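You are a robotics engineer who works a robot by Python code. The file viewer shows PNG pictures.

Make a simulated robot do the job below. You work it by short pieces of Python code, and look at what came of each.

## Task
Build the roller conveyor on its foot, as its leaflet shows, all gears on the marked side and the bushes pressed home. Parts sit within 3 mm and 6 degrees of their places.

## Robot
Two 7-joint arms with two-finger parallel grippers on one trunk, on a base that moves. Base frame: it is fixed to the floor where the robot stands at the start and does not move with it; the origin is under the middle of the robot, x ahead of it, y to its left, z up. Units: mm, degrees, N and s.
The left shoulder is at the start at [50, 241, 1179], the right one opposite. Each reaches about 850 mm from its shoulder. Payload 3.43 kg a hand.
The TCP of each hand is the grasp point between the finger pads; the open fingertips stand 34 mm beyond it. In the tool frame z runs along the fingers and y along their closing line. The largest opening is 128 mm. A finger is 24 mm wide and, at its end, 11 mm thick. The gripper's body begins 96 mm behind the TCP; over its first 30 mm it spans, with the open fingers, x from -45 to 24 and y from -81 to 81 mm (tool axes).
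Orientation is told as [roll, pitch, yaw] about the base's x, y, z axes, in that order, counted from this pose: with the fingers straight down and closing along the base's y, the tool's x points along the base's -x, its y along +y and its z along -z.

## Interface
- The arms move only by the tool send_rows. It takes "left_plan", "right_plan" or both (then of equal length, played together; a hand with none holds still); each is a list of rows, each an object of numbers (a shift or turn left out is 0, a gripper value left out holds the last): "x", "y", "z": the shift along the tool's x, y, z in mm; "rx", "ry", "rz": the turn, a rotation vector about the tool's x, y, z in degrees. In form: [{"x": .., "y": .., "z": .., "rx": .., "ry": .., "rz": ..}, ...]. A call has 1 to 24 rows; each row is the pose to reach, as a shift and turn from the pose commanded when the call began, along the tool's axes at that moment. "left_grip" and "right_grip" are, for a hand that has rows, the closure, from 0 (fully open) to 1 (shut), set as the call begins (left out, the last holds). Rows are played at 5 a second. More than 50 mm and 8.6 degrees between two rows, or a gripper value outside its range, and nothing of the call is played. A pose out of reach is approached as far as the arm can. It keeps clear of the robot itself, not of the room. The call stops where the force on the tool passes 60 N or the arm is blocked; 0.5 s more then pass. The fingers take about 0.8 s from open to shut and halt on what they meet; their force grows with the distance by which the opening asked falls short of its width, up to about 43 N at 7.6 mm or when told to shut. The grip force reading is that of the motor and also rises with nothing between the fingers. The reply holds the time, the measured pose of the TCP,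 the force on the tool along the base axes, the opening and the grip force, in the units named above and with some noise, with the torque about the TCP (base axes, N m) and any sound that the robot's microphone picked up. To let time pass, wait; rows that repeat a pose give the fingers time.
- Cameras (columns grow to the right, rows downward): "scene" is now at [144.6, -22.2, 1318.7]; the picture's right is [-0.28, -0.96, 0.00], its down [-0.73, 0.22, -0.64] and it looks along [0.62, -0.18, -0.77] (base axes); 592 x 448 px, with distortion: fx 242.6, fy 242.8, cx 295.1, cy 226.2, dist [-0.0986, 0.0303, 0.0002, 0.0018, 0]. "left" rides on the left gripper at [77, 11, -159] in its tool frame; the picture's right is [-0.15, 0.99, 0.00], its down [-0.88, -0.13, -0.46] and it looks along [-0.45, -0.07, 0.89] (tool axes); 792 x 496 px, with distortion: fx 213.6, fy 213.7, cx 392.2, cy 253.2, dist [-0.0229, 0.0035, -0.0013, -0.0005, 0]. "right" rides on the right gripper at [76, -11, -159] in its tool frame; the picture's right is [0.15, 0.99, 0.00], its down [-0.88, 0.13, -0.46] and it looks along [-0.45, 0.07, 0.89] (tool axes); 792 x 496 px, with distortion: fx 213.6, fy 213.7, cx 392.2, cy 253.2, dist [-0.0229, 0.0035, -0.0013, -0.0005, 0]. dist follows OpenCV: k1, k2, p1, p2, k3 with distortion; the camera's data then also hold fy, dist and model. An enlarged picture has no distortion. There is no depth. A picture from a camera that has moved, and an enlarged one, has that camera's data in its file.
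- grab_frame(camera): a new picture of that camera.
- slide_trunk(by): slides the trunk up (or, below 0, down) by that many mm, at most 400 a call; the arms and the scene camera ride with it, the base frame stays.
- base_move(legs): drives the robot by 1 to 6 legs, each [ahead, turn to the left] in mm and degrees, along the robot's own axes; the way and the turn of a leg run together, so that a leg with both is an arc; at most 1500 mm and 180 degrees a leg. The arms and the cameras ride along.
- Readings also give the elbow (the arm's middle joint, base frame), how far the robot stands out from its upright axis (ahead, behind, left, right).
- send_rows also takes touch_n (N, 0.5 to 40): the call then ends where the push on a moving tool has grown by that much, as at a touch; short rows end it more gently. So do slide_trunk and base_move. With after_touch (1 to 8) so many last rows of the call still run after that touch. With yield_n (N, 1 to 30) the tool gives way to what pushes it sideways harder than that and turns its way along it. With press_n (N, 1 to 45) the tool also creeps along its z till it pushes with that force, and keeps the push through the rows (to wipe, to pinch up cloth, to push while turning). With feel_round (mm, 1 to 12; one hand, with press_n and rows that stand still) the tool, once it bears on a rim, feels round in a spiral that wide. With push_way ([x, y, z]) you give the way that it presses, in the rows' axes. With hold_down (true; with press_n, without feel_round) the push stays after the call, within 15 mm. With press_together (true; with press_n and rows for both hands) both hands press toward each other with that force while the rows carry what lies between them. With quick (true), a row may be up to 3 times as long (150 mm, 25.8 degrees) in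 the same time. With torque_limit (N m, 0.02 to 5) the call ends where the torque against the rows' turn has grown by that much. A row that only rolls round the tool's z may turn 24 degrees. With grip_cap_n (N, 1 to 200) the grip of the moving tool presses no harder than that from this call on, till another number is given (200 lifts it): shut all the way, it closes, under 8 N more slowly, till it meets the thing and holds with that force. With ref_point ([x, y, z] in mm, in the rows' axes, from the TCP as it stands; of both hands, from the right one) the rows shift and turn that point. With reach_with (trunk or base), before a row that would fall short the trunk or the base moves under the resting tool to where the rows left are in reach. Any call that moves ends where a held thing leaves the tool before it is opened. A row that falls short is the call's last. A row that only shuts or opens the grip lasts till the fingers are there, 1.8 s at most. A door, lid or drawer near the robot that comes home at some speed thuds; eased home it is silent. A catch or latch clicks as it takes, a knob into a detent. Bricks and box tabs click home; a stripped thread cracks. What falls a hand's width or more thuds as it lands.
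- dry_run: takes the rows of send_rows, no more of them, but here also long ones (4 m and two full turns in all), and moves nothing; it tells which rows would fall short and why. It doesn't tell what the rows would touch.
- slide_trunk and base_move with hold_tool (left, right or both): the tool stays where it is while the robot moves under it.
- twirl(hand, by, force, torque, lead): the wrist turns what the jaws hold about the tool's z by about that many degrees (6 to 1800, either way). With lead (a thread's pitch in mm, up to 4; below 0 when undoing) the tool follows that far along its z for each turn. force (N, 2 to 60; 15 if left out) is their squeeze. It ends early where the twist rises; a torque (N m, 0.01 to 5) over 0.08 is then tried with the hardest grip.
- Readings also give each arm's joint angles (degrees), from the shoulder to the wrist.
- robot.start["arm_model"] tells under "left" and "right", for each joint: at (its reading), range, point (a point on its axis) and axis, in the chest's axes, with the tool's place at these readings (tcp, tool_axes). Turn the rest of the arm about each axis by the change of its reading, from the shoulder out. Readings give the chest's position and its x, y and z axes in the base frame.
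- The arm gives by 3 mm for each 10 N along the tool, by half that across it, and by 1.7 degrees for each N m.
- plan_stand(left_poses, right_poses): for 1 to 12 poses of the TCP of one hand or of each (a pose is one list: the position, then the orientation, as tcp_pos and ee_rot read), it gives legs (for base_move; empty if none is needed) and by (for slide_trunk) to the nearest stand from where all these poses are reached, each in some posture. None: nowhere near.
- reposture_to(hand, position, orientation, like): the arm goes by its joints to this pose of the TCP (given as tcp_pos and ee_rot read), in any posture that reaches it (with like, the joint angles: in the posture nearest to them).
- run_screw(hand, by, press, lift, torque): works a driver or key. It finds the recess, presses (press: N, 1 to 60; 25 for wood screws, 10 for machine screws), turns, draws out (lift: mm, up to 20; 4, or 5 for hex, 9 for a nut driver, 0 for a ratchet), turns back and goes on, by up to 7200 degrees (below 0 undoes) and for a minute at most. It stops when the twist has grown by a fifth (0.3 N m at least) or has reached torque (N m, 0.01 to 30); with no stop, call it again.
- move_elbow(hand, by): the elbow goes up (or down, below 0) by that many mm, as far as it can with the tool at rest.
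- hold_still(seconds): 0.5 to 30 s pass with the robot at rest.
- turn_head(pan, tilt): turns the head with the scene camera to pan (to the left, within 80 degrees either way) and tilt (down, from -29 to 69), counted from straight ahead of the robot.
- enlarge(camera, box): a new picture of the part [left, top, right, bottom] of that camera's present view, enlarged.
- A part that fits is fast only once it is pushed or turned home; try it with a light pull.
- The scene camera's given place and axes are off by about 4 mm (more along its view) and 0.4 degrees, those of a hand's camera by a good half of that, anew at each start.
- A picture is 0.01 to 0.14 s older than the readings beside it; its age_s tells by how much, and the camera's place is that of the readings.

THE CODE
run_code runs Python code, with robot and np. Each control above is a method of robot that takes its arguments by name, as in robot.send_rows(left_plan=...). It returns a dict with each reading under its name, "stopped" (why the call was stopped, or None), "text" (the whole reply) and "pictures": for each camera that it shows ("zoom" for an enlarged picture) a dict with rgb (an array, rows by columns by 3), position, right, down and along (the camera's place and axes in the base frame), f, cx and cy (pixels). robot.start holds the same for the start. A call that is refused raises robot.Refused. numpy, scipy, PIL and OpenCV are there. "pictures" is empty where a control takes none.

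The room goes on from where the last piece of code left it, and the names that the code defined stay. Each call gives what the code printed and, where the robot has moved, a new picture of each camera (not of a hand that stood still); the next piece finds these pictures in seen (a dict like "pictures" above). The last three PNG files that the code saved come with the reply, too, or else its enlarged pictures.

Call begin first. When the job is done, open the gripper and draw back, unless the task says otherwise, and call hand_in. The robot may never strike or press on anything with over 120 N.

Request:
begin()

```text
The code runs in /workdir/runs/start0.
t: 0.0
left_tcp_pos: [506.1, 166.6, 1045.4]
left_ee_rot: [0.0, 0.0, 0.1]
left_force: [-0.3, 0.7, -0.5]
left_torque: [0.03, -0.04, 0.0]
left_gripper_width: 128.0
left_finger_force: 0.1
left_joint angles: [92.4, 31.8, -74.8, 85.8, 90.9, -106.6, 54.5]
left_elbow: [326.2, 387.8, 1193.4]
right_tcp_pos: [318.1, -195.2, 1154.3]
right_ee_rot: [0.0, 0.0, 0.1]
right_force: [0.5, 0.5, 0.1]
right_torque: [0.01, 0.01, -0.03]
right_gripper_width: 127.9
right_finger_force: 0.1
right_joint angles: [108.1, 47.5, -66.1, 118.9, -58.7, 114.8, -98.8]
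right_elbow: [256.0, -455.9, 1255.3]
trunk travel left (down, up): [-350.0, 51.0]
robot x, y, heading: [4.0, 0.2, 0.2]
stands out: [554.0, 280.0, 458.0, 525.0]
chest position: [-0.9, -0.2, 1178.3]
chest axes: [[1.0, 0.0, 0.0], [0.0, 1.0, 0.0], [0.0, 0.0, 1.0]]
head pan, tilt: [-16.5, 49.9]
at 0 s; pictures: scene, right, left
```

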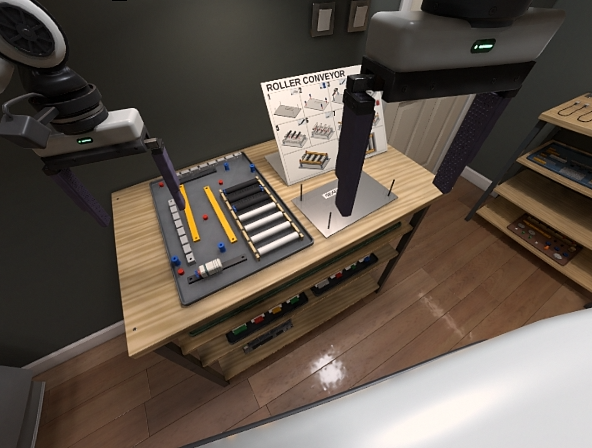

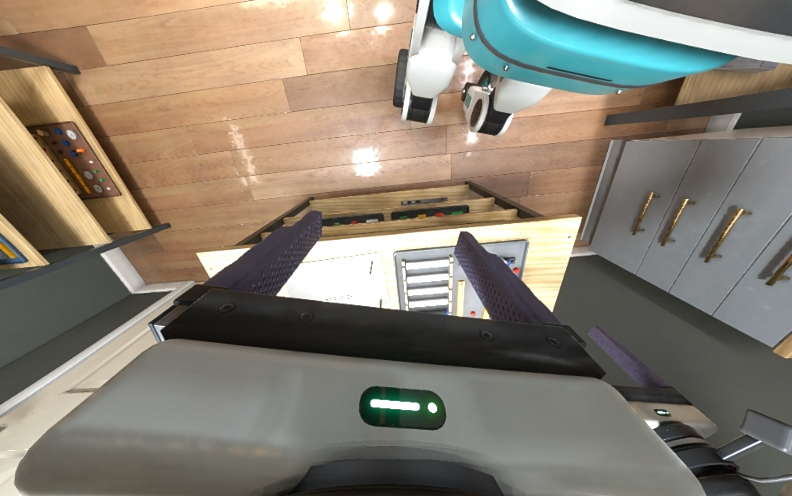

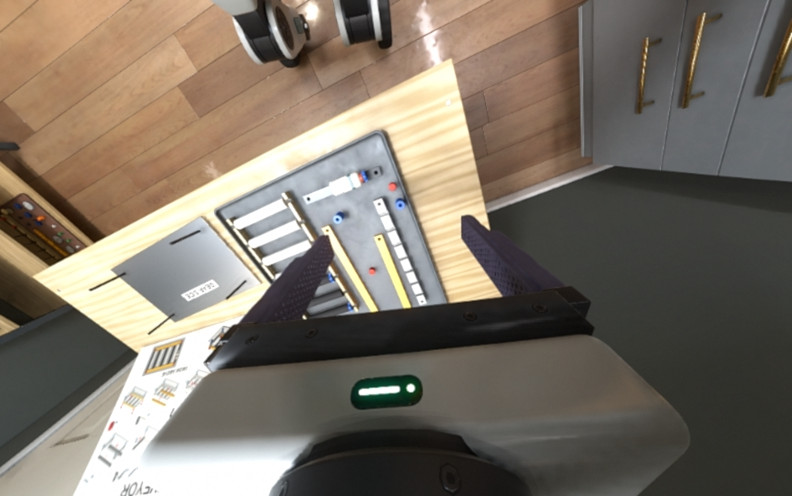

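```python
import json
def show(d,depth=0):
    for k,v in d.items():
        if k=='pictures':
            for c,p in v.items():
                print(c,{kk:(vv if kk!='rgb' else vv.shape) for kk,vv in p.items()})
        else: print(k,v)
show(robot.start)
r=robot.enlarge(camera='scene',box=[250,55,400,190])
r=robot.enlarge(camera='scene',box=[140,140,330,310])
```

```text
stopped None
text t: 0.0
left_tcp_pos: [506.1, 166.6, 1045.4]
left_ee_rot: [0.0, 0.0, 0.1]
left_force: [-0.3, 0.7, -0.5]
left_torque: [0.03, -0.04, 0.0]
left_gripper_width: 128.0
left_finger_force: 0.1
left_joint angles: [92.4, 31.8, -74.8, 85.8, 90.9, -106.6, 54.5]
left_elbow: [326.2, 387.8, 1193.4]
right_tcp_pos: [318.1, -195.2, 1154.3]
right_ee_rot: [0.0, 0.0, 0.1]
right_force: [0.5, 0.5, 0.1]
right_torque: [0.01, 0.01, -0.03]
right_gripper_width: 127.9
right_finger_force: 0.1
right_joint angles: [108.1, 47.5, -66.1, 118.9, -58.7, 114.8, -98.8]
right_elbow: [256.0, -455.9, 1255.3]
trunk travel left (down, up): [-350.0, 51.0]
robot x, y, heading: [4.0, 0.2, 0.2]
stands out: [554.0, 280.0, 458.0, 525.0]
chest position: [-0.9, -0.2, 1178.3]
chest axes: [[1.0, 0.0, 0.0], [0.0, 1.0, 0.0], [0.0, 0.0, 1.0]]
head pan, tilt: [-16.5, 49.9]
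t 0.0
left_tcp_pos [506.1, 166.6, 1045.4]
left_ee_rot [0.0, 0.0, 0.1]
left_force [-0.3, 0.7, -0.5]
left_torque [0.03, -0.04, 0.0]
left_gripper_width 128.0
left_finger_force 0.1
left_joint angles [92.4, 31.8, -74.8, 85.8, 90.9, -106.6, 54.5]
left_elbow [326.2, 387.8, 1193.4]
right_tcp_pos [318.1, -195.2, 1154.3]
right_ee_rot [0.0, 0.0, 0.1]
right_force [0.5, 0.5, 0.1]
right_torque [0.01, 0.01, -0.03]
right_gripper_width 127.9
right_finger_force 0.1
right_joint angles [108.1, 47.5, -66.1, 118.9, -58.7, 114.8, -98.8]
right_elbow [256.0, -455.9, 1255.3]
trunk travel left (down, up) [-350.0, 51.0]
robot x, y, heading [4.0, 0.2, 0.2]
stands out [554.0, 280.0, 458.0, 525.0]
chest position [-0.9, -0.2, 1178.3]
chest axes [[1.0, 0.0, 0.0], [0.0, 1.0, 0.0], [0.0, 0.0, 1.0]]
head pan, tilt [-16.5, 49.9]
scene {'position': array([ 144.6,  -22.2, 1318.7]), 'right': array([-0.2847, -0.9586,  0.    ]), 'down': array([-0.7335,  0.2179, -0.6438]), 'along': array([ 0.6171, -0.1833, -0.7652]), 'f': 242.6, 'cx': 295.1, 'cy': 226.2, 'fy': 242.8, 'dist': array([-0.0986,  0.0303,  0.0002,  0.0018,  0.    ]), 'model': 'radial', 'age_s': 0.037, 'rgb': (448, 592, 3)}
right {'position': array([ 242.2, -204.2, 1314.3]), 'right': array([-0.147 ,  0.9891,  0.0011]), 'down': array([0.8809, 0.1304, 0.4549]), 'along': array([ 0.4499,  0.0678, -0.8905]), 'f': 213.6, 'cx': 392.2, 'cy': 253.2, 'fy': 213.7, 'dist': array([-0.0229,  0.0035, -0.0013, -0.0005,  0.    ]), 'model': 'radial', 'age_s': 0.031, 'rgb': (496, 792, 3)}
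left {'position': array([ 430.3,  178.8, 1205.7]), 'right': array([ 0.1459,  0.9893, -0.001 ]), 'down': array([ 0.8813, -0.1295,  0.4544]), 'along': array([ 0.4494, -0.0672, -0.8908]), 'f': 213.6, 'cx': 392.2, 'cy': 253.2, 'fy': 213.7, 'dist': array([-0.0229,  0.0035, -0.0013, -0.0005,  0.    ]), 'model': 'radial', 'age_s': 0.023, 'rgb': (496, 792, 3)}
arm_model {'left': {'at': [92.38, 31.81, -74.76, 85.81, 90.94, -106.59, 54.51], 'range': [[-66.0, 170.0], [-23.0, 147.0], [-147.0, 147.0], [2.0, 144.0], [-164.0, 164.0], [-115.0, 115.0], [-172.0, 172.0]], 'point': [[50.0, 176.8, 0.0], [50.0, 241.2, 0.0], [129.0, 290.2, 3.3], [323.1, 388.2, 16.6], [392.9, 325.1, 44.3], [506.7, 166.1, 102.6], [506.7, 166.1, 47.6]], 'axis': [[0.0, -1.0, 0.0], [-0.0416, 0.0, 0.9991], [-0.849, -0.5272, -0.0354], [0.1786, -0.2234, -0.9582], [-0.558, 0.7792, -0.2856], [-0.8133, -0.5819, 0.0012], [0.001, 0.0008, 1.0]], 'slides': [False, False, False, False, False, False, False], 'tcp': [506.5, 166.0, -133.4], 'tool_axes': [[-1.0, -0.0017, 0.001], [-0.0017, 1.0, -0.0008], [-0.001, -0.0008, -1.0]]}, 'right': {'at': [108.09, 47.48, -66.09, 118.92, -58.74, 114.76, -98.85], 'range': [[-66.0, 170.0], [-23.0, 147.0], [-147.0, 147.0], [2.0, 144.0], [-164.0, 164.0], [-115.0, 115.0], [-172.0, 172.0]], 'point': [[50.0, -176.7, 0.0], [50.0, -241.1, 0.0], [109.7, -309.7, 19.5], [259.5, -457.3, 76.9], [289.1, -378.1, 126.6], [317.6, -195.0, 212.0], [317.6, -195.0, 157.0]], 'axis': [[0.0, -1.0, 0.0], [0.3104, 0.0, -0.9506], [0.6425, -0.737, 0.2098], [-0.5678, -0.2739, 0.7763], [0.1397, 0.8972, 0.4188], [-0.9881, 0.1538, 0.0001], [-0.0001, 0.0001, -1.0]], 'slides': [False, False, False, False, False, False, False], 'tcp': [317.6, -195.0, -24.0], 'tool_axes': [[-1.0, 0.0001, 0.0001], [0.0001, 1.0, 0.0001], [-0.0001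, 0.0001, -1.0]]}}
at 0 s; pictures: 002_zoom.png, 003_zoom.png
```

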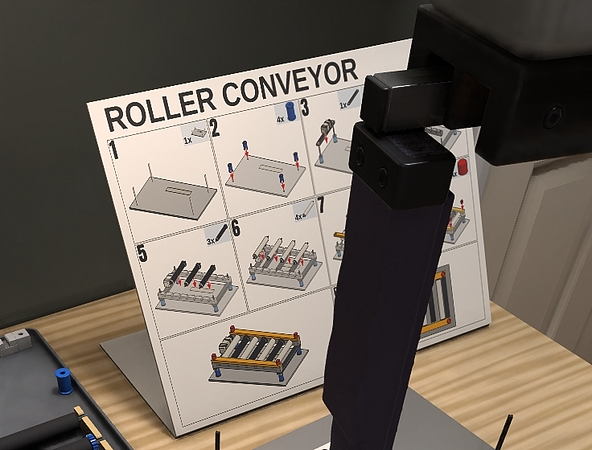

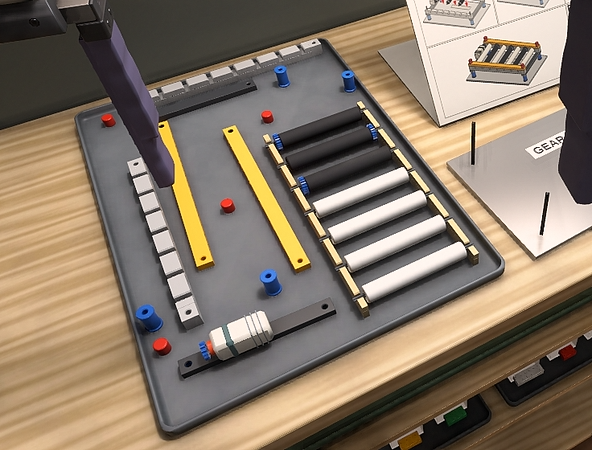

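```python
import numpy as np, cv2
from scipy.spatial.transform import Rotation as Ro
from PIL import Image
np.set_printoptions(precision=2,suppress=True,linewidth=160)
R0=np.array([[-1,0,0],[0,1,0],[0,0,-1.]])
def Rof(rpy): return Ro.from_euler('xyz',rpy,degrees=True).as_matrix()@R0
def rpyof(R): return Ro.from_matrix(R@R0.T).as_euler('xyz',degrees=True)
S={'last':robot.start}
def upd(r):
    if 'left_tcp_pos' in r: S['last']=r
    return r
def pose(h):
    r=S['last']; return np.array(r[h+'_tcp_pos'],float),Rof(r[h+'_ee_rot'])
def brief(r,h=None):
    for hh in ([h] if h else ['left','right']):
        print(hh,'p',r[hh+'_tcp_pos'],'rot',r[hh+'_ee_rot'],'F',r[hh+'_force'],'T',r[hh+'_torque'],'w',r[hh+'_gripper_width'],'gf',r[hh+'_finger_force'])
    if r['stopped']: print('STOPPED',r['stopped'])
    ex=[l for l in r['text'].split('\n') if not any(l.startswith(k) for k in ['t:','left_','right_','trunk travel','robot x','stands out','chest','head pan'])]
    if ex: print('  |',' / '.join(ex))
def mkrows(p0,Ra,p1,Rb,step=40,astep=7.5,n=None):
    d=Ra.T@(np.array(p1)-p0); rv=Ro.from_matrix(Ra.T@Rb).as_rotvec(degrees=True)
    if n is None: n=max(1,int(np.ceil(np.linalg.norm(d)/step)),int(np.ceil(np.linalg.norm(rv)/astep)))
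    return [dict(zip(['x','y','z','rx','ry','rz'],[float(v) for v in np.r_[d,rv]*(i+1)/n])) for i in range(n)]
def moveto(h,p,rpy=None,step=40,astep=7.5,quiet=False,R=None,**kw):
    p0,Ra=pose(h)
    Rb=R if R is not None else (Ra if rpy is None else Rof(rpy))
    rows=mkrows(p0,Ra,p,Rb,step,astep)
    if len(rows)>24:
        m=23/len(rows)
        Rm=Ra@Ro.from_rotvec(Ro.from_matrix(Ra.T@Rb).as_rotvec()*m).as_matrix()
        r=moveto(h,p0+(np.array(p)-p0)*m,R=Rm,step=step,astep=astep,quiet=True,**kw)
        if r['stopped']: 
            brief(r,h); return r
        return moveto(h,p,R=Rb,step=step,astep=astep,quiet=quiet,**kw)
    r=upd(robot.send_rows(**{h+'_plan':rows},**kw))
    if not quiet or r['stopped']: brief(r,h)
    return r
def ray(pic,u,v):
    if 'dist' in pic and pic['dist'] is not None and np.any(pic['dist']):
        K=np.array([[pic['f'],0,pic['cx']],[0,pic.get('fy',pic['f']),pic['cy']],[0,0,1]])
        x,y=cv2.undistortPointsIter(np.array([[[u,v]]],float),K,np.array(pic['dist']),None,None,(3,100,1e-9))[0,0]
    else:
        x=(u-pic['cx'])/pic['f']; y=(v-pic['cy'])/pic.get('fy',pic['f'])
    d=np.array(pic['along'])+x*np.array(pic['right'])+y*np.array(pic['down'])
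    return np.array(pic['position'],float),d/np.linalg.norm(d)
def onz(pic,u,v,z):
    o,d=ray(pic,u,v); return o+d*(z-o[2])/d[2]
def proj(pic,P):
    P=np.atleast_2d(np.array(P,float))-np.array(pic['position'])
    c=np.c_[P@np.array(pic['right']),P@np.array(pic['down']),P@np.array(pic['along'])]
    K=np.array([[pic['f'],0,pic['cx']],[0,pic.get('fy',pic['f']),pic['cy']],[0,0,1]])
    dist=np.array(pic['dist'],float) if pic.get('dist') is not None else np.zeros(5)
    return cv2.projectPoints(c,np.zeros(3),np.zeros(3),K,dist)[0][:,0]
def tri(obs):
    A=np.zeros((3,3));b=np.zeros(3);rs=[]
    for pic,u,v in obs:
        o,d=ray(pic,u,v);M=np.eye(3)-np.outer(d,d);A+=M;b+=M@o;rs.append((o,M))
    P=np.linalg.solve(A,b)
    return P,np.array([np.linalg.norm(M@(P-o)) for o,M in rs])
def zoom(cam,box):
    r=robot.enlarge(camera=cam,box=[int(b) for b in box]); return r['pictures']['zoom']
def save(a,name): Image.fromarray(a).save(name)
r=moveto('right',[300,-420,1154],[0,0,0])
r=moveto('left',[430,330,1100],[0,0,0])
print(r['text'])
```

```text
right p [302.0, -392.6, 1155.1] rot [0.1, 0.0, 0.2] F [-0.2, -0.1, -0.9] T [-0.03, -0.03, 0.0] w 127.9 gf 0.0
  | right hand out of reach, approached as far as the arm can: row 6 (row 6: joint 1, 6 at its end (1 is at the shoulder); short by 26.0 mm and 0.0 degrees) / right joints allow a turn about the tool's z of: [310.0, -30.0]
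left p [431.8, 331.3, 1098.4] rot [-0.2, -0.1, 0.0] F [0.0, -0.4, -0.8] T [0.03, -0.02, -0.01] w 128.0 gf 0.1
  | left joints allow a turn about the tool's z of: [210.0, -130.0]
t: 3.3
left_tcp_pos: [431.8, 331.3, 1098.4]
left_ee_rot: [-0.2, -0.1, 0.0]
left_force: [0.0, -0.4, -0.8]
left_torque: [0.03, -0.02, -0.01]
left_gripper_width: 128.0
left_finger_force: 0.1
left_joint angles: [103.9, 61.3, -79.4, 100.4, 101.5, -110.8, 42.0]
left_elbow: [210.8, 503.3, 1223.6]
right_tcp_pos: [302.0, -392.8, 1155.0]
right_ee_rot: [0.0, 0.0, 0.1]
right_force: [0.4, 0.3, 0.5]
right_torque: [0.0, 0.03, 0.02]
right_gripper_width: 127.9
right_finger_force: 0.1
right_joint angles: [167.4, 78.4, -131.8, 115.1, -62.3, 115.5, -142.3]
right_elbow: [76.9, -542.6, 1250.4]
left joints allow a turn about the tool's z of: [210.0, -130.0]
trunk travel left (down, up): [-350.0, 51.0]
robot x, y, heading: [4.0, 0.2, 0.2]
stands out: [479.0, 280.0, 569.0, 608.0]
chest position: [0.0, 0.0, 1180.5]
chest axes: [[1.0, -0.0001, -0.0002], [0.0001, 1.0, 0.0001], [0.0002, -0.0001, 1.0]]
head pan, tilt: [-16.5, 49.9]
at 3 s; pictures: scene, right, left
```

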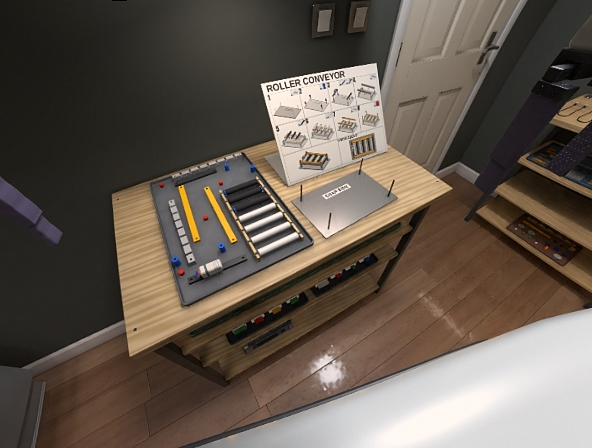

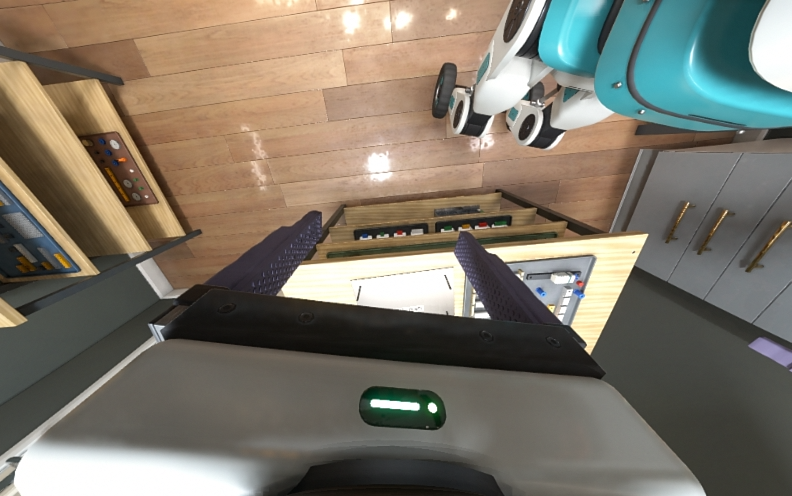

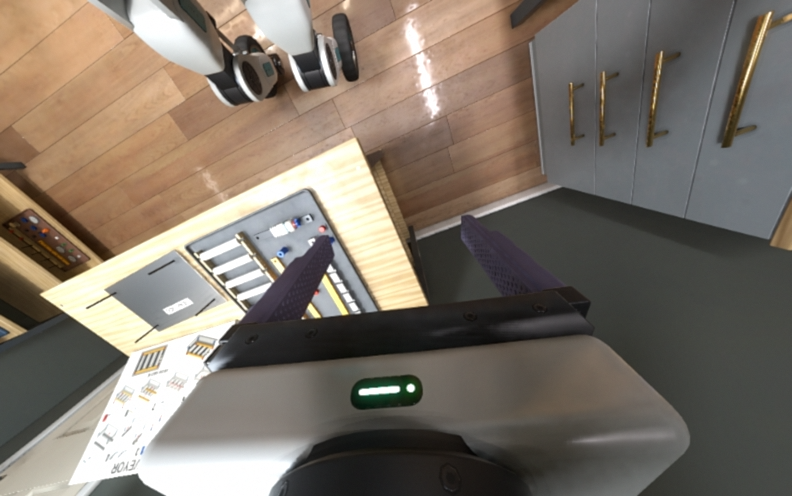

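```python
z1=zoom('scene',[255,60,390,190])
z2=zoom('scene',[265,72,335,125])
z3=zoom('scene',[320,68,390,121])
save(z1['rgb'],'a.png');save(z2['rgb'],'b.png');save(z3['rgb'],'c.png')
print({k:v for k,v in z1.items() if k!='rgb'})
```

```text
{'position': array([ 144.8,  -22.3, 1320.9]), 'right': array([-0.28, -0.96, -0.  ]), 'down': array([-0.73,  0.22, -0.64]), 'along': array([ 0.62, -0.18, -0.77]), 'f': 786.0, 'cx': 202.7, 'cy': 567.9, 'age_s': 0.029}
at 3 s; pictures: a.png, b.png, c.png
```

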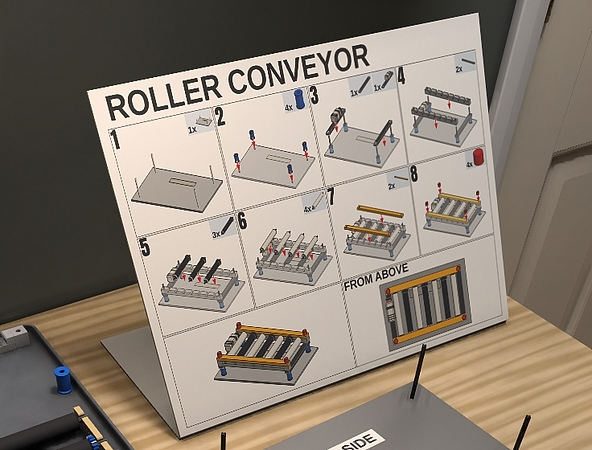

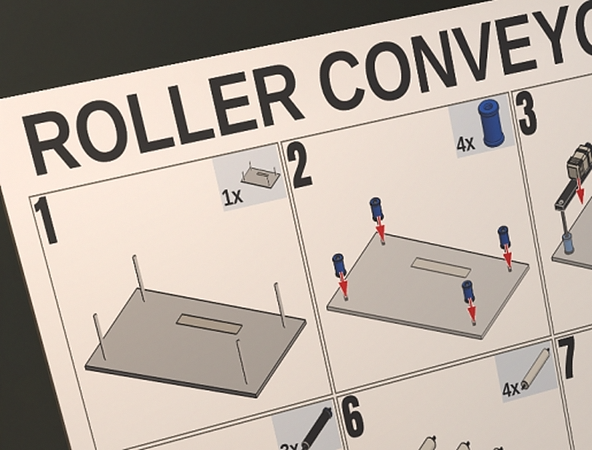

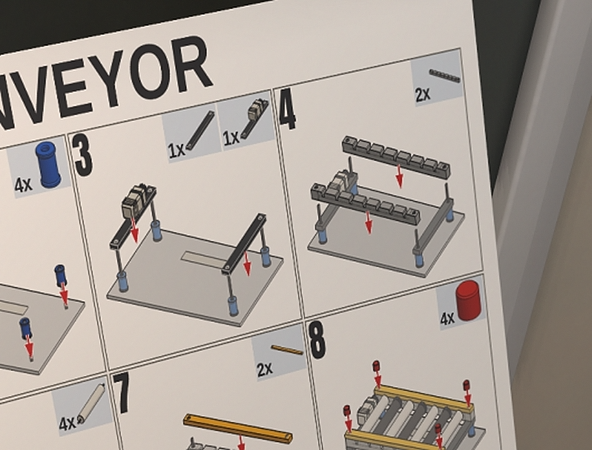

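```python
z1=zoom('scene',[278,112,338,157])
z2=zoom('scene',[328,98,388,143])
z3=zoom('scene',[292,128,382,180])
save(z1['rgb'],'a.png');save(z2['rgb'],'b.png');save(z3['rgb'],'c.png')
sc=seen['scene'];le=seen['left'];ri=seen['right']
# table corners
print(tri([(sc,129,357),(le,357,138),(ri,648,234)]))
print(tri([(sc,452,189),(le,41,294)]))
```

```text
(array([330.86, 277.43, 809.01]), array([8.01, 5.79, 6.91]))
(array([ 582.89, -717.93,  785.33]), array([0.34, 0.34]))
at 3 s; pictures: a.png, b.png, c.png
```

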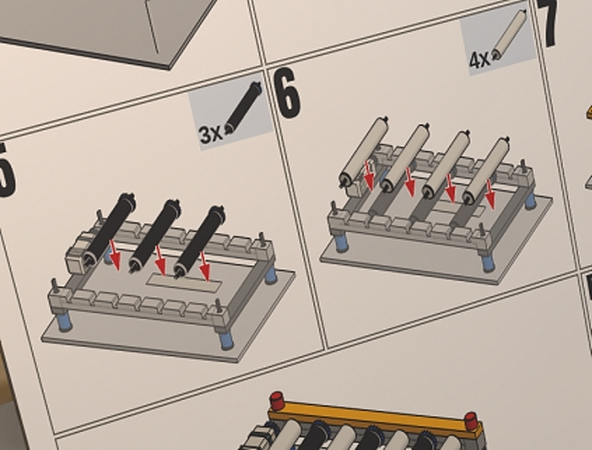

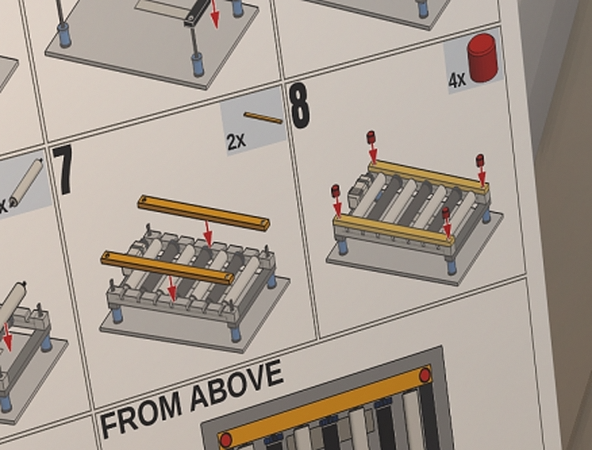

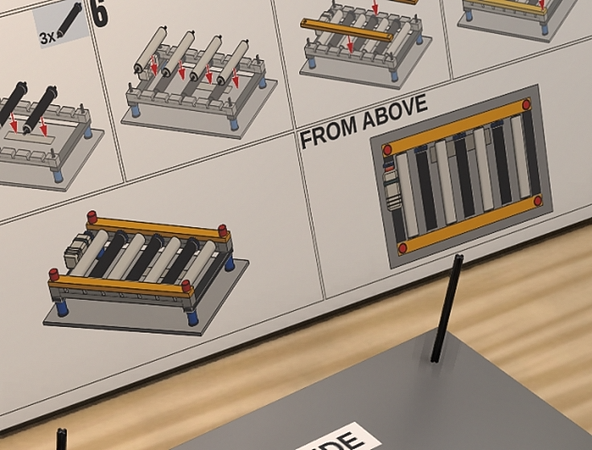

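```python
z1=zoom('scene',[288,160,408,250])
z2=zoom('left',[90,225,250,350])
z3=zoom('scene',[140,140,330,310])
save(z1['rgb'],'a.png');save(z2['rgb'],'b.png');save(z3['rgb'],'c.png')
for n,(u,v) in dict(c1=(129,357),c2=(452,189),c3=(112,194),tr1=(183,305),tr2=(314,243),tr3=(150,183),tr4=(243,151),f1=(326,237),f2=(398,197),f3=(362,169),f4=(293,202),l1=(288,186),l2=(387,152)).items():
    print(n,onz(sc,u,v,790))
```

```text
c1 [333.33 279.63 790.  ]
c2 [ 579.49 -712.28  790.  ]
c3 [890.44 412.52 790.  ]
tr1 [419.35 165.93 790.  ]
tr2 [ 501.41 -181.55  790.  ]
tr3 [909.19 284.55 790.  ]
tr4 [1002.78  -62.51  790.  ]
f1 [ 511.24 -220.1   790.  ]
f2 [ 596.38 -504.27  790.  ]
f3 [ 763.01 -458.34  790.  ]
f4 [ 669.33 -171.27  790.  ]
l1 [ 747.29 -176.56  790.  ]
l2 [ 837.16 -607.38  790.  ]
at 3 s; pictures: a.png, b.png, c.png
```

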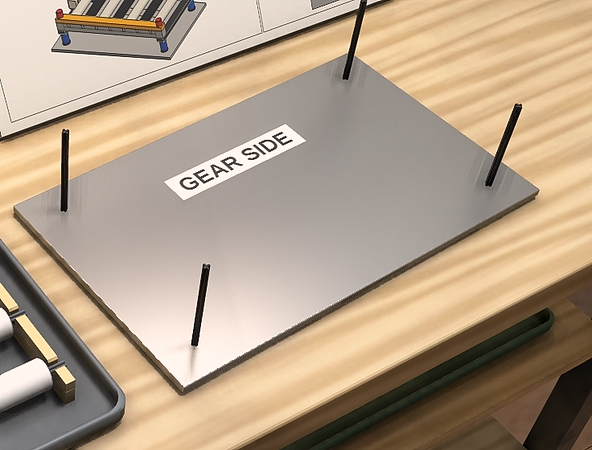

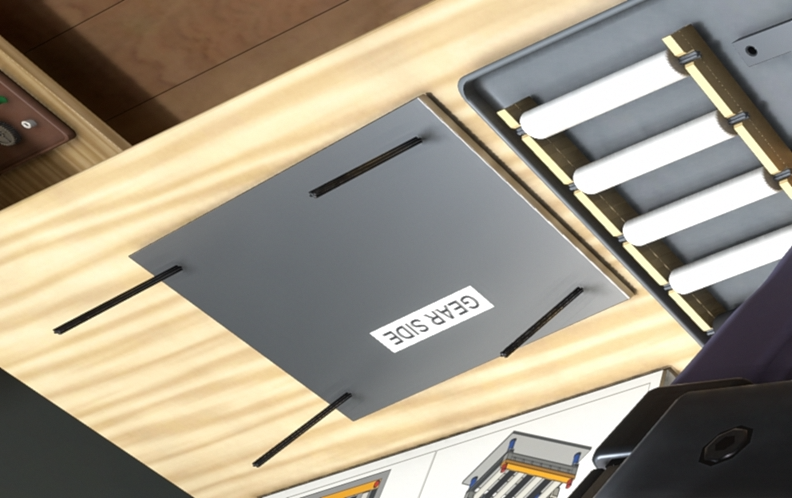

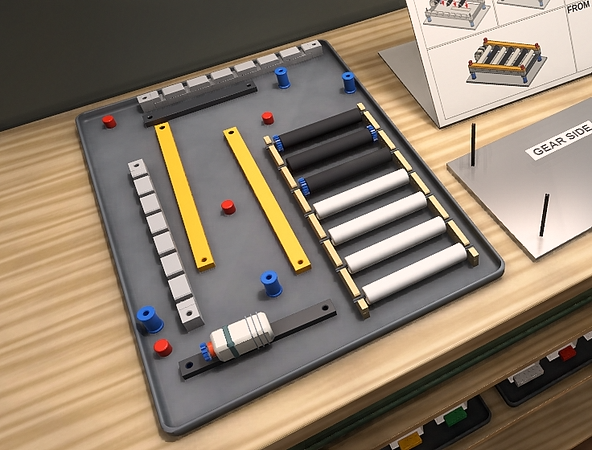

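```python
A=[(64,210),(194,345),(489,184),(346,78),(65,130),(206,265),(519,104),(13,204),(181,387),(539,188)]
B=[(582,290),(421,140),(181,268),(350,395),(503,355),(312,194),(56,331),(629,298),(419,96),(129,256)]
for a,b in zip(A,B): print(tri([(z1,*a),(z2,*b)]))
```

```text
(array([ 656.83, -194.01,  800.88]), array([1.55, 1.55]))
(array([ 529.19, -232.51,  800.55]), array([1.37, 1.37]))
(array([ 601.92, -468.27,  797.63]), array([0.03, 0.03]))
(array([ 729.02, -427.98,  798.67]), array([0.6, 0.6]))
(array([ 654.57, -192.52,  867.9 ]), array([0.73, 0.73]))
(array([ 527.72, -231.13,  867.97]), array([0.17, 0.17]))
(array([ 599.42, -464.47,  865.5 ]), array([0.79, 0.79]))
(array([ 667.9 , -163.3 ,  803.07]), array([0.61, 0.61]))
(array([ 500.46, -213.1 ,  802.46]), array([0.43, 0.43]))
(array([ 587.65, -496.14,  798.42]), array([0.71, 0.71]))
at 3 s; pictures: none, as the robot has not moved
```

```python
z1=zoom('right',[400,0,792,245])
z2=zoom('left',[60,0,460,250])
save(z1['rgb'],'a.png');save(z2['rgb'],'b.png')
for z in (0,50,100):
    print(z,onz(ri,440,117,z),onz(le,355,80,z), onz(ri,465,135,z), onz(le,315,90,z),onz(ri,535,148,z),onz(le,235,104,z))
print('floor',onz(sc,228,386,0),onz(sc,378,292,0))
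print('cab',onz(le,548,183,0),onz(le,533,43,0),onz(le,415,238,0))
print('shelf r',onz(ri,200,232,0),onz(ri,122,80,0))
```

```text
0 [  59.86 -172.79    0.  ] [ 62.55 206.83   0.  ] [120.66 -18.28   0.  ] [71.24  8.23  0.  ] [121.73 389.58   0.  ] [  63.66 -401.74    0.  ]
50 [  66.19 -181.59   50.  ] [ 74.2  212.29  50.  ] [124.67 -32.96  50.  ] [82.53 21.58 50.  ] [125.69 359.38  50.  ] [  75.26 -372.08   50.  ]
100 [  72.51 -190.39  100.  ] [ 85.84 217.74 100.  ] [128.68 -47.64 100.  ] [ 93.83  34.94 100.  ] [129.66 329.18 100.  ] [  86.86 -342.43  100.  ]
floor [356.24 246.65   0.  ] [ 587.47 -661.3     0.  ]
cab [ 678.54 1193.96    0.  ] [  44.61 1022.38    0.  ] [908.12 406.16   0.  ]
shelf r [  919.27 -1594.4      0.  ] [  127.71 -1779.28     0.  ]
at 3 s; pictures: a.png, b.png
```

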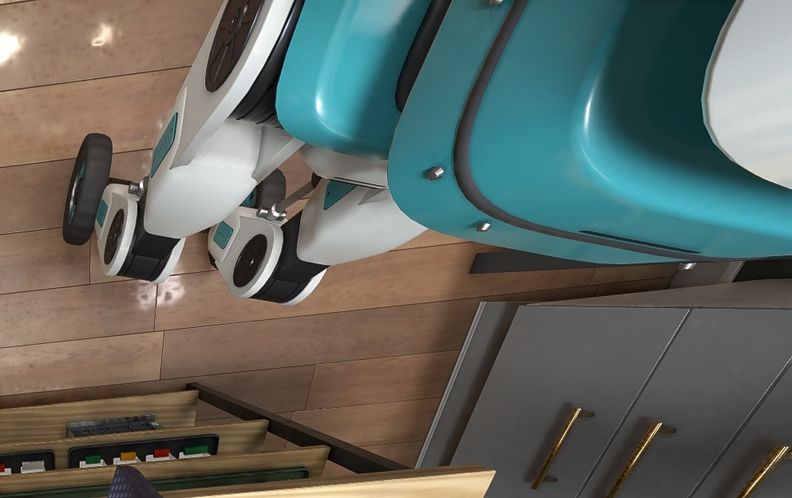

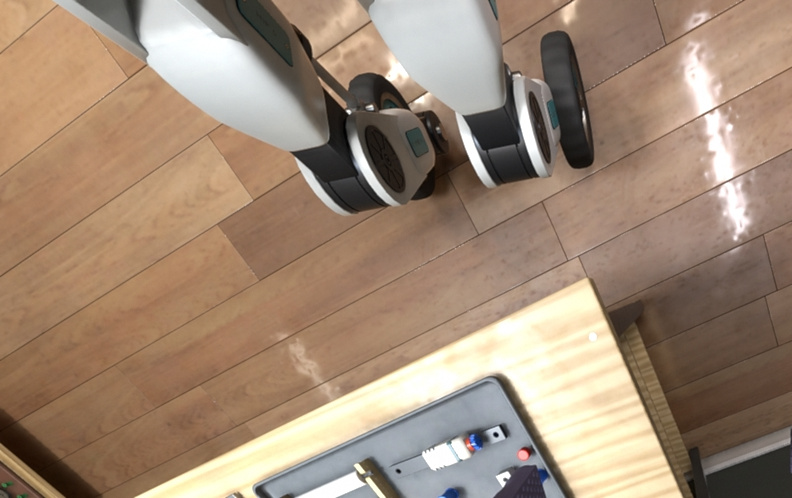

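```python
r=upd(robot.turn_head(pan=-80,tilt=35)); a=robot.grab_frame(camera='scene')['pictures']['scene']
r=upd(robot.turn_head(pan=80,tilt=35)); b=robot.grab_frame(camera='scene')['pictures']['scene']
save(a['rgb'],'a.png');save(b['rgb'],'b.png')
r=upd(robot.turn_head(pan=0,tilt=50))
```

```text
at 10 s; pictures: scene, a.png, b.png
```

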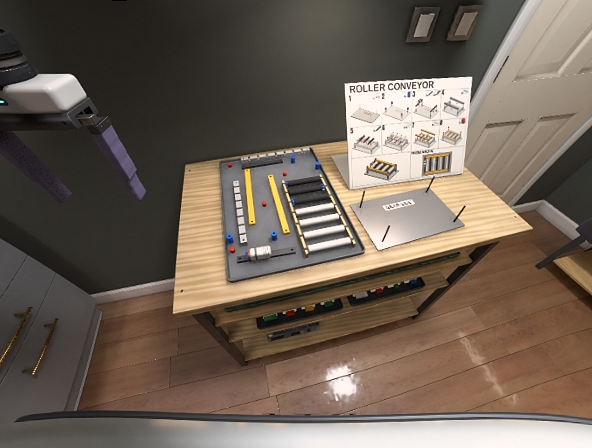

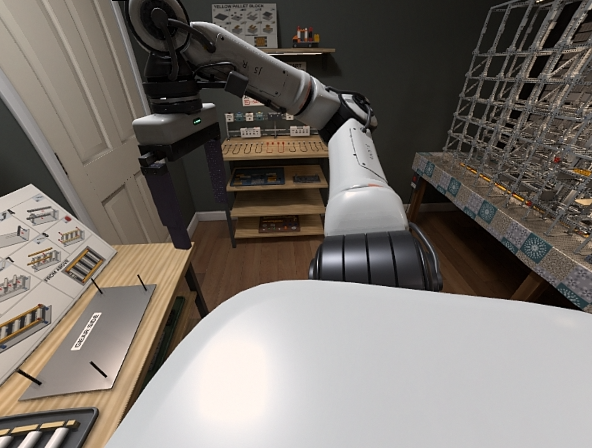

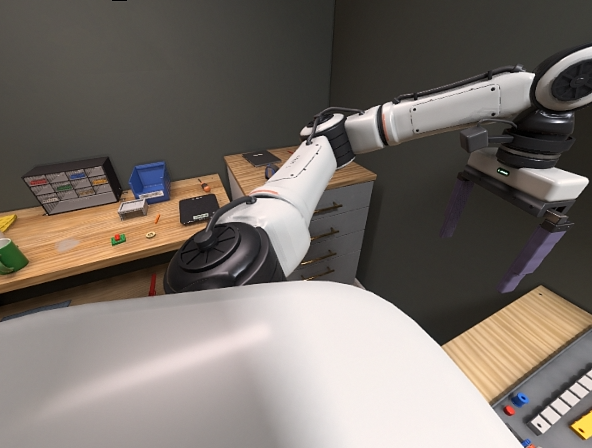

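```python
for z in (650,750,850):
    print(z,onz(a,413,152,z),onz(a,500,203,z),onz(a,591,258,z),'|',onz(b,0,288,z),onz(b,200,235,z))
print(onz(a,410,222,0))
sc=seen['scene']
for n,(u,v) in dict(c1=(172,312),c2=(533,229),c3=(185,165),leg1=(243,366),leg2=(414,318)).items():
    print(n,onz(sc,u,v,793),onz(sc,u,v,0))
print(S['last']['text'])
```

```text
650 [ -613.1  -2444.12   650.  ] [ -942.61 -1530.24   650.  ] [-1087.39 -1049.94   650.  ] | [-950.75  849.32  650.  ] [-207.85 1069.58  650.  ]
750 [ -512.26 -2103.99   750.  ] [ -794.21 -1322.02   750.  ] [-918.09 -911.05  750.  ] | [-801.2   739.39  750.  ] [-165.54  927.86  750.  ]
850 [ -411.43 -1763.86   850.  ] [ -645.81 -1113.8    850.  ] [-748.79 -772.16  850.  ] | [-651.66  629.46  850.  ] [-123.23  786.13  850.  ]
[ -709.02 -2253.84     0.  ]
c1 [338.33 278.16 793.  ] [624.6 696.1   0. ]
c2 [ 580.24 -716.26  793.  ] [ 1229.97 -1792.41     0.  ]
c3 [888.81 411.71 793.  ] [2002.16 1030.28    0.  ]
leg1 [233.01 102.62 793.  ] [361.04 256.8    0.  ]
leg2 [ 326.05 -262.58  793.  ] [ 593.87 -657.1     0.  ]
t: 9.8
left_tcp_pos: [432.0, 331.1, 1098.3]
left_ee_rot: [0.0, 0.1, 0.1]
left_force: [0.5, -0.4, 0.4]
left_torque: [0.01, 0.02, -0.02]
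left_gripper_width: 128.0
left_finger_force: 0.0
left_joint angles: [103.9, 61.1, -79.5, 100.3, 101.4, -110.9, 42.1]
left_elbow: [213.6, 503.7, 1224.7]
right_tcp_pos: [301.9, -392.6, 1155.1]
right_ee_rot: [0.0, 0.0, 0.1]
right_force: [0.4, 0.6, -0.2]
right_torque: [0.0, -0.01, -0.01]
right_gripper_width: 127.9
right_finger_force: 0.0
right_joint angles: [167.4, 78.4, -131.8, 115.1, -62.3, 115.5, -142.3]
right_elbow: [76.9, -542.6, 1250.4]
trunk travel left (down, up): [-350.0, 51.0]
robot x, y, heading: [4.0, 0.2, 0.2]
stands out: [480.0, 280.0, 568.0, 608.0]
chest position: [-0.1, 0.1, 1180.5]
chest axes: [[1.0, 0.0, 0.0], [0.0, 1.0, 0.0], [0.0, 0.0, 1.0]]
head pan, tilt: [0.0, 50.0]
at 10 s; pictures: none, as the robot has not moved
```

```python
TH=14.0
cu=np.array([np.cos(np.radians(TH)),np.sin(np.radians(TH)),0]);cv=np.array([-cu[1],cu[0],0])
def W(u,v,z): return u*cu+v*cv+np.array([0,0,z])
def UV(p): p=np.array(p,float); return np.array([p@cu,p@cv,p[2]])
r=moveto('right',[330,-300,1160],[0,0,0])
r=moveto('left',[400,260,1130],[0,0,0])
r=upd(robot.base_move(legs=[[0,-76],[340,0],[0,90],[110,0]]))
print(r['text'])
```

```text
right p [330.7, -300.6, 1159.6] rot [-0.2, 0.1, 0.1] F [-0.5, -0.1, -0.8] T [0.01, -0.03, -0.02] w 127.9 gf 0.1
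  | right joints allow a turn about the tool's z of: [310.0, -40.0]
left p [398.3, 258.7, 1132.4] rot [0.1, 0.0, 0.2] F [0.0, 0.5, -0.2] T [-0.01, -0.01, -0.01] w 128.0 gf 0.0
  | left joints allow a turn about the tool's z of: [230.0, -120.0]
t: 22.2
left_tcp_pos: [504.5, 64.9, 1131.7]
left_ee_rot: [0.0, 0.0, 16.1]
left_force: [-0.1, 0.2, -0.2]
left_torque: [-0.01, 0.02, 0.0]
left_gripper_width: 128.0
left_finger_force: 0.0
left_joint angles: [116.1, 54.9, -87.1, 106.7, 112.2, -108.3, 55.9]
left_elbow: [274.2, 232.8, 1264.8]
right_tcp_pos: [594.3, -492.7, 1159.4]
right_ee_rot: [-0.1, 0.0, 16.1]
right_force: [-0.7, 0.6, -0.2]
right_torque: [0.01, 0.0, 0.0]
right_gripper_width: 127.9
right_finger_force: 0.1
right_joint angles: [152.2, 63.3, -119.6, 115.7, -55.1, 103.9, -130.4]
right_elbow: [457.8, -749.9, 1309.8]
trunk travel left (down, up): [-350.0, 51.0]
robot x, y, heading: [192.7, -295.7, 16.1]
stands out: [446.0, 280.0, 546.0, 580.0]
chest position: [192.9, -293.0, 1179.0]
chest axes: [[0.9613, 0.2756, -0.0007], [-0.2756, 0.9613, 0.0], [0.0007, 0.0002, 1.0]]
head pan, tilt: [0.0, 50.0]
at 22 s; pictures: scene, right, left
```

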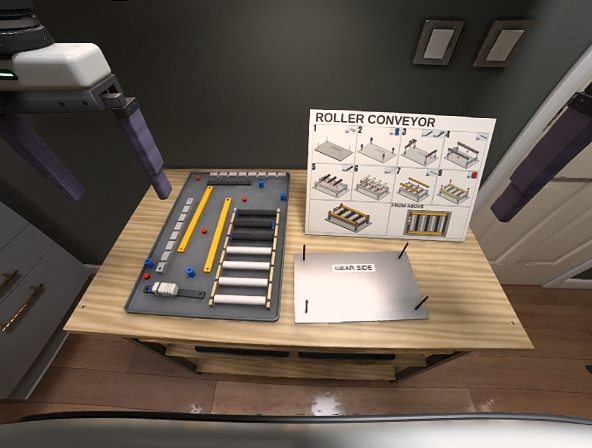

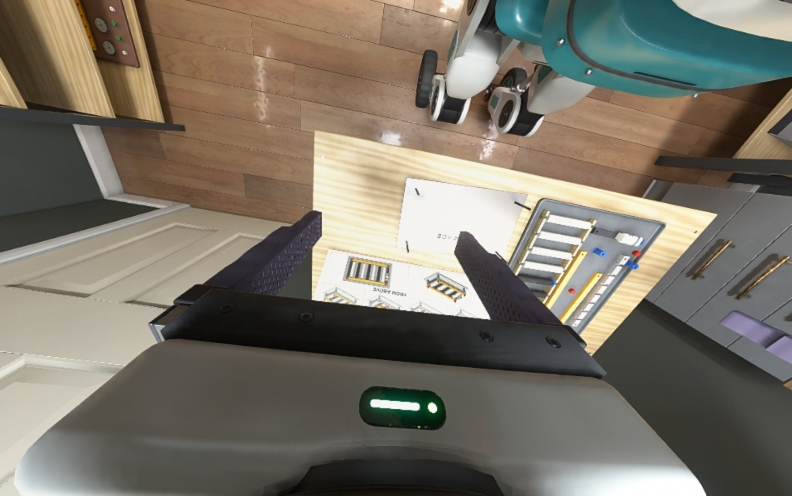

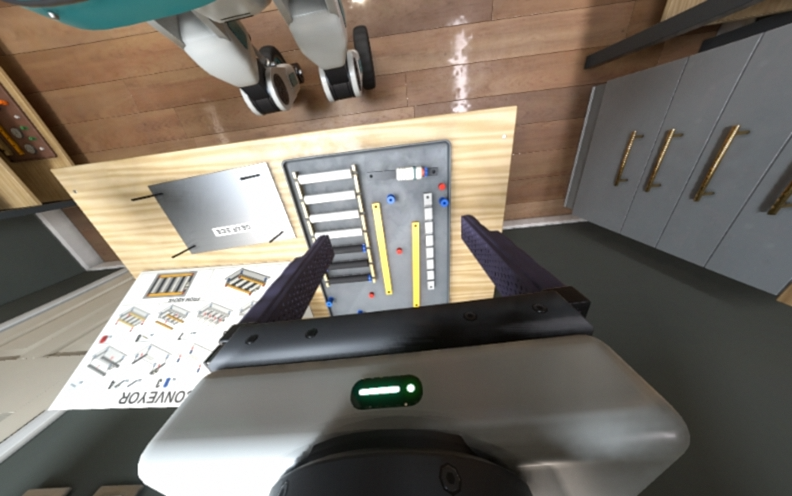

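```python
z1=zoom('scene',[388,195,468,245])
z2=zoom('scene',[310,190,390,240])
z3=zoom('scene',[395,122,495,197])
save(z1['rgb'],'a.png');save(z2['rgb'],'b.png');save(z3['rgb'],'c.png')
```

```text
at 22 s; pictures: a.png, b.png, c.png
```

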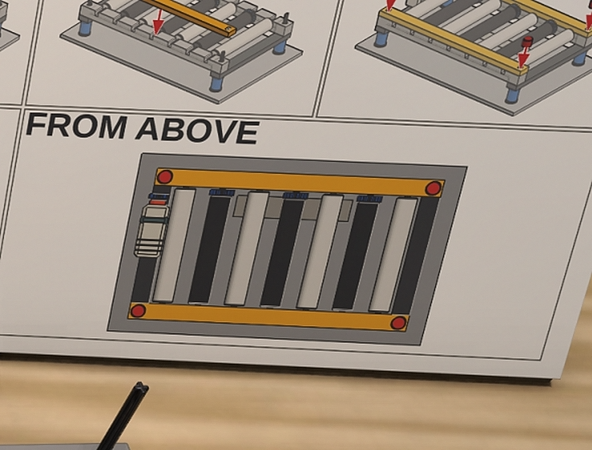

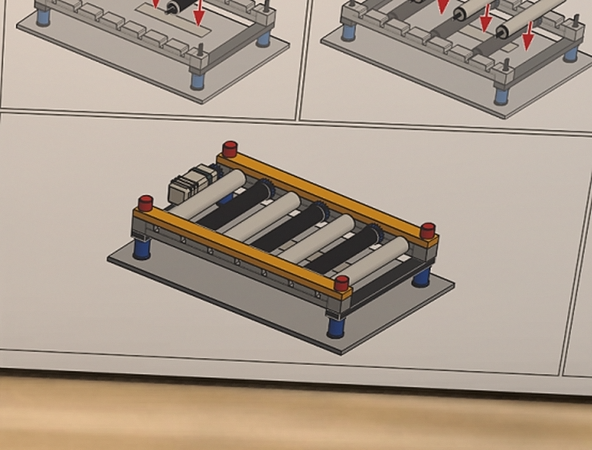

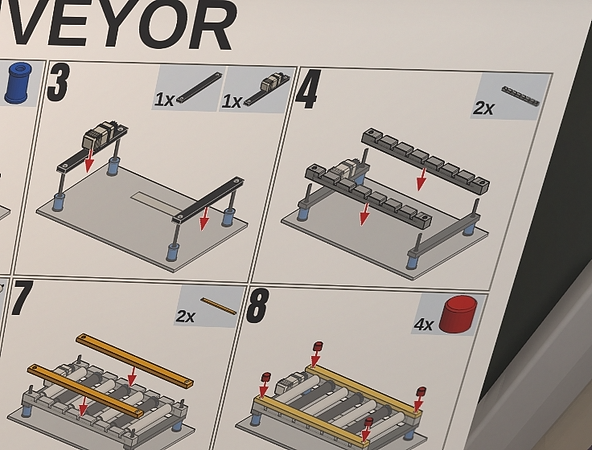

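```python
z1=zoom('left',[270,135,470,260])
z2=zoom('scene',[190,165,300,248])
z3=zoom('scene',[305,165,405,205])
save(z1['rgb'],'a.png');save(z2['rgb'],'b.png');save(z3['rgb'],'c.png')
```

```text
at 22 s; pictures: a.png, b.png, c.png
```

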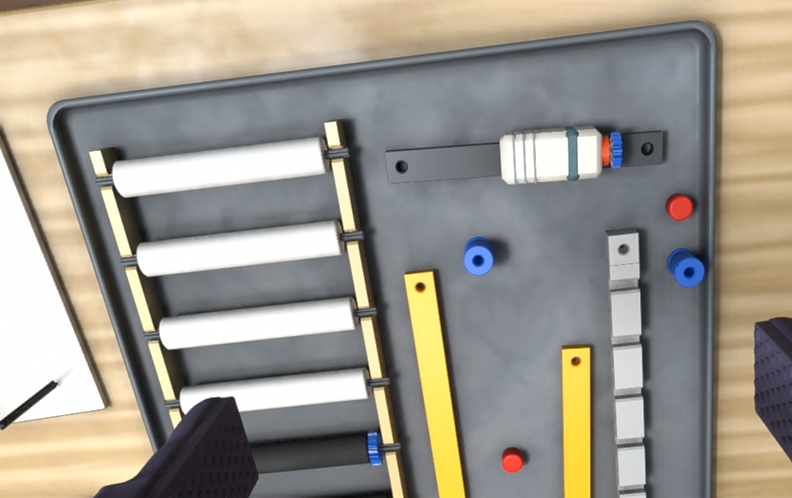

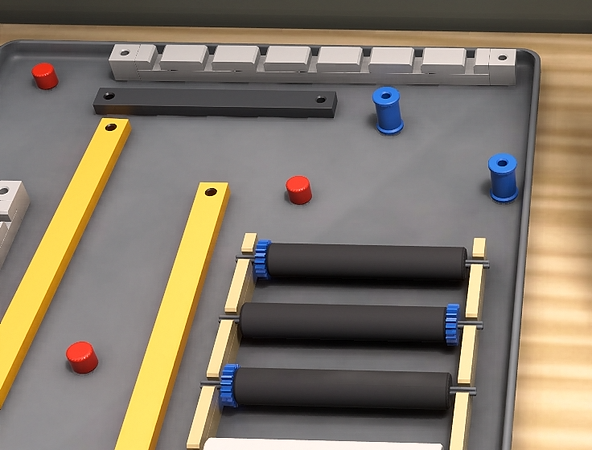

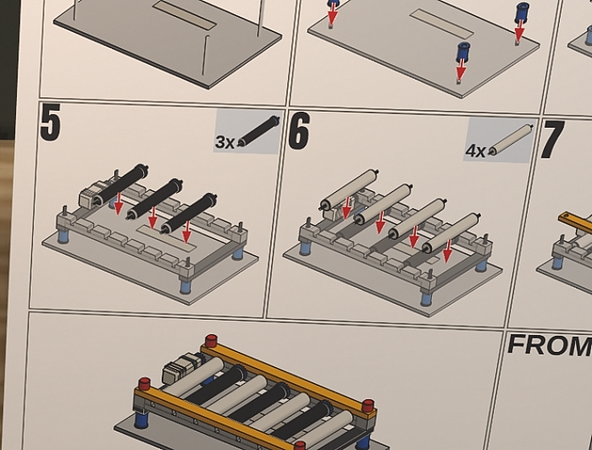

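```python
r=moveto('left',W(600,-60,950),[0,0,TH])
print(r['left_joint angles'],r['left_elbow'])
def grab(cam): return robot.grab_frame(camera=cam)['pictures'][cam]
def look(cam,P,w=132,base=None):
    p=base if base is not None else grab(cam)
    H,Wd=p['rgb'].shape[:2]
    u,v=proj(p,P)[0]; h=w*H/Wd
    l=min(max(0,u-w/2),Wd-w); t=min(max(0,v-h/2),H-h)
    return zoom(cam,[round(l),round(t),round(l+w),round(t+h)])
z1=zoom('left',[250,90,560,284])
save(z1['rgb'],'a.png')
z2=zoom('scene',[470,80,592,240]);save(z2['rgb'],'b.png')
```

```text
left p [595.5, 89.3, 950.3] rot [0.1, -0.1, 14.0] F [1.5, -0.2, -0.1] T [-0.03, 0.0, 0.03] w 128.0 gf 0.2
  | left joints allow a turn about the tool's z of: [210.0, -130.0]
[95.8, 48.3, -96.4, 94.9, 93.5, -87.6, 44.3] [328.0, 224.2, 1195.9]
at 24 s; pictures: scene, left, a.png, b.png
```

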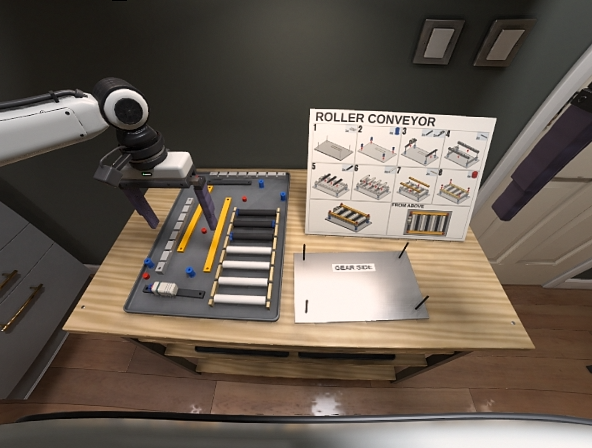

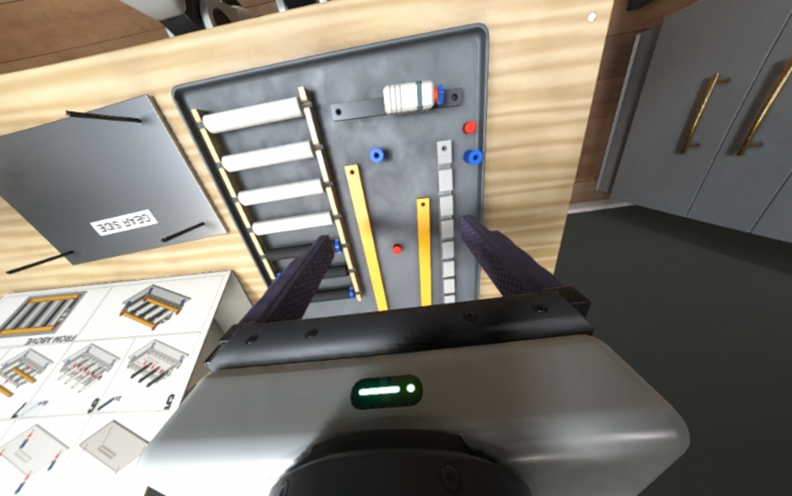

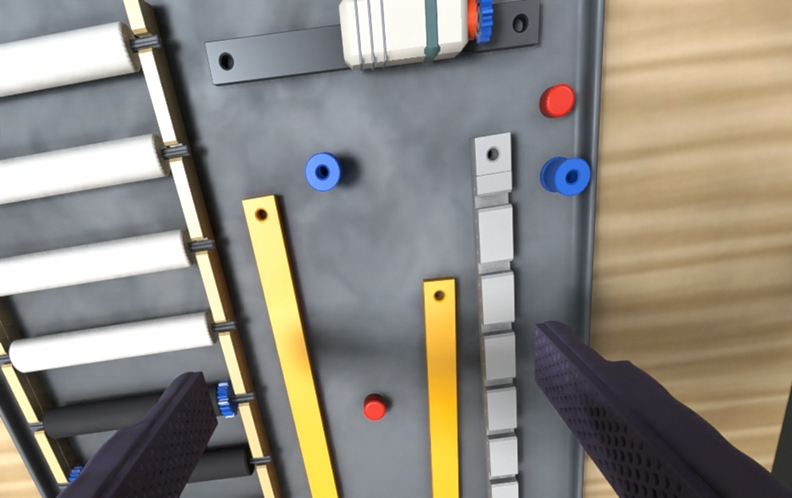

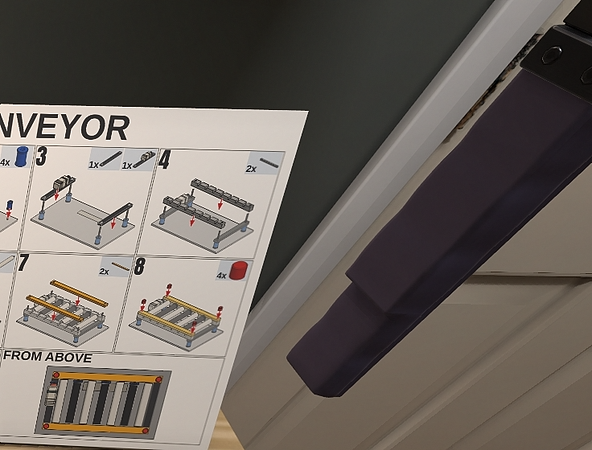

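```python
def ortho(pic,c,z,half=(40,40),res=0.1,ang=None):
    # top-down view: image up = +u (ang dir), image right = -v ; returns image and pix->world function
    a=np.radians(TH if ang is None else ang); eu=np.array([np.cos(a),np.sin(a),0]); ev=np.array([-eu[1],eu[0],0])
    nw,nh=int(2*half[0]/res),int(2*half[1]/res)
    c=np.array([c[0],c[1],z],float)
    f=lambda i,j: c+np.multiply.outer(-(np.asarray(i)-nw/2)*res,ev)+np.multiply.outer(-(np.asarray(j)-nh/2)*res,eu)
    I,J=np.meshgrid(np.arange(nw),np.arange(nh))
    P=f(I,J).reshape(-1,3)-np.array(pic['position'])
    X=P@np.array(pic['right']);Y=P@np.array(pic['down']);Z=P@np.array(pic['along'])
    x=X/Z;y=Y/Z
    if pic.get('dist') is not None:
        k1,k2,p1,p2,k3=pic['dist'];r2=x*x+y*y;k=1+k1*r2+k2*r2*r2+k3*r2**3
        x,y=x*k+2*p1*x*y+p2*(r2+2*x*x),y*k+p1*(r2+2*y*y)+2*p2*x*y
    mx=(x*pic['f']+pic['cx']).reshape(nh,nw).astype(np.float32);my=(y*pic.get('fy',pic['f'])+pic['cy']).reshape(nh,nw).astype(np.float32)
    return cv2.remap(pic['rgb'],mx,my,cv2.INTER_CUBIC),f
r=moveto('left',W(520,60,1050),[0,0,TH])
zs=zoom('scene',[110,160,450,345])
img,f=ortho(zs,W(690,-280,0),803,half=(400,310),res=0.7)
img=img.copy()
for u in range(400,1001,100):
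    j=int(img.shape[0]/2-(u-690)/0.7); cv2.line(img,(0,j),(15,j),(255,0,0),1); cv2.putText(img,str(u),(17,j+4),0,0.4,(255,0,0),1)
for v in range(-600,101,100):
    i=int(img.shape[1]/2-(v+280)/0.7); cv2.line(img,(i,0),(i,15),(255,0,0),1); cv2.putText(img,str(v),(i-10,27),0,0.4,(255,0,0),1)
save(img,'a.png')
```

```text
left p [488.6, 183.5, 1049.1] rot [-0.1, -0.1, 14.0] F [0.4, 0.1, -0.3] T [0.0, 0.04, -0.02] w 128.0 gf 0.0
  | left joints allow a turn about the tool's z of: [200.0, -140.0]
at 25 s; pictures: scene, left, a.png
```

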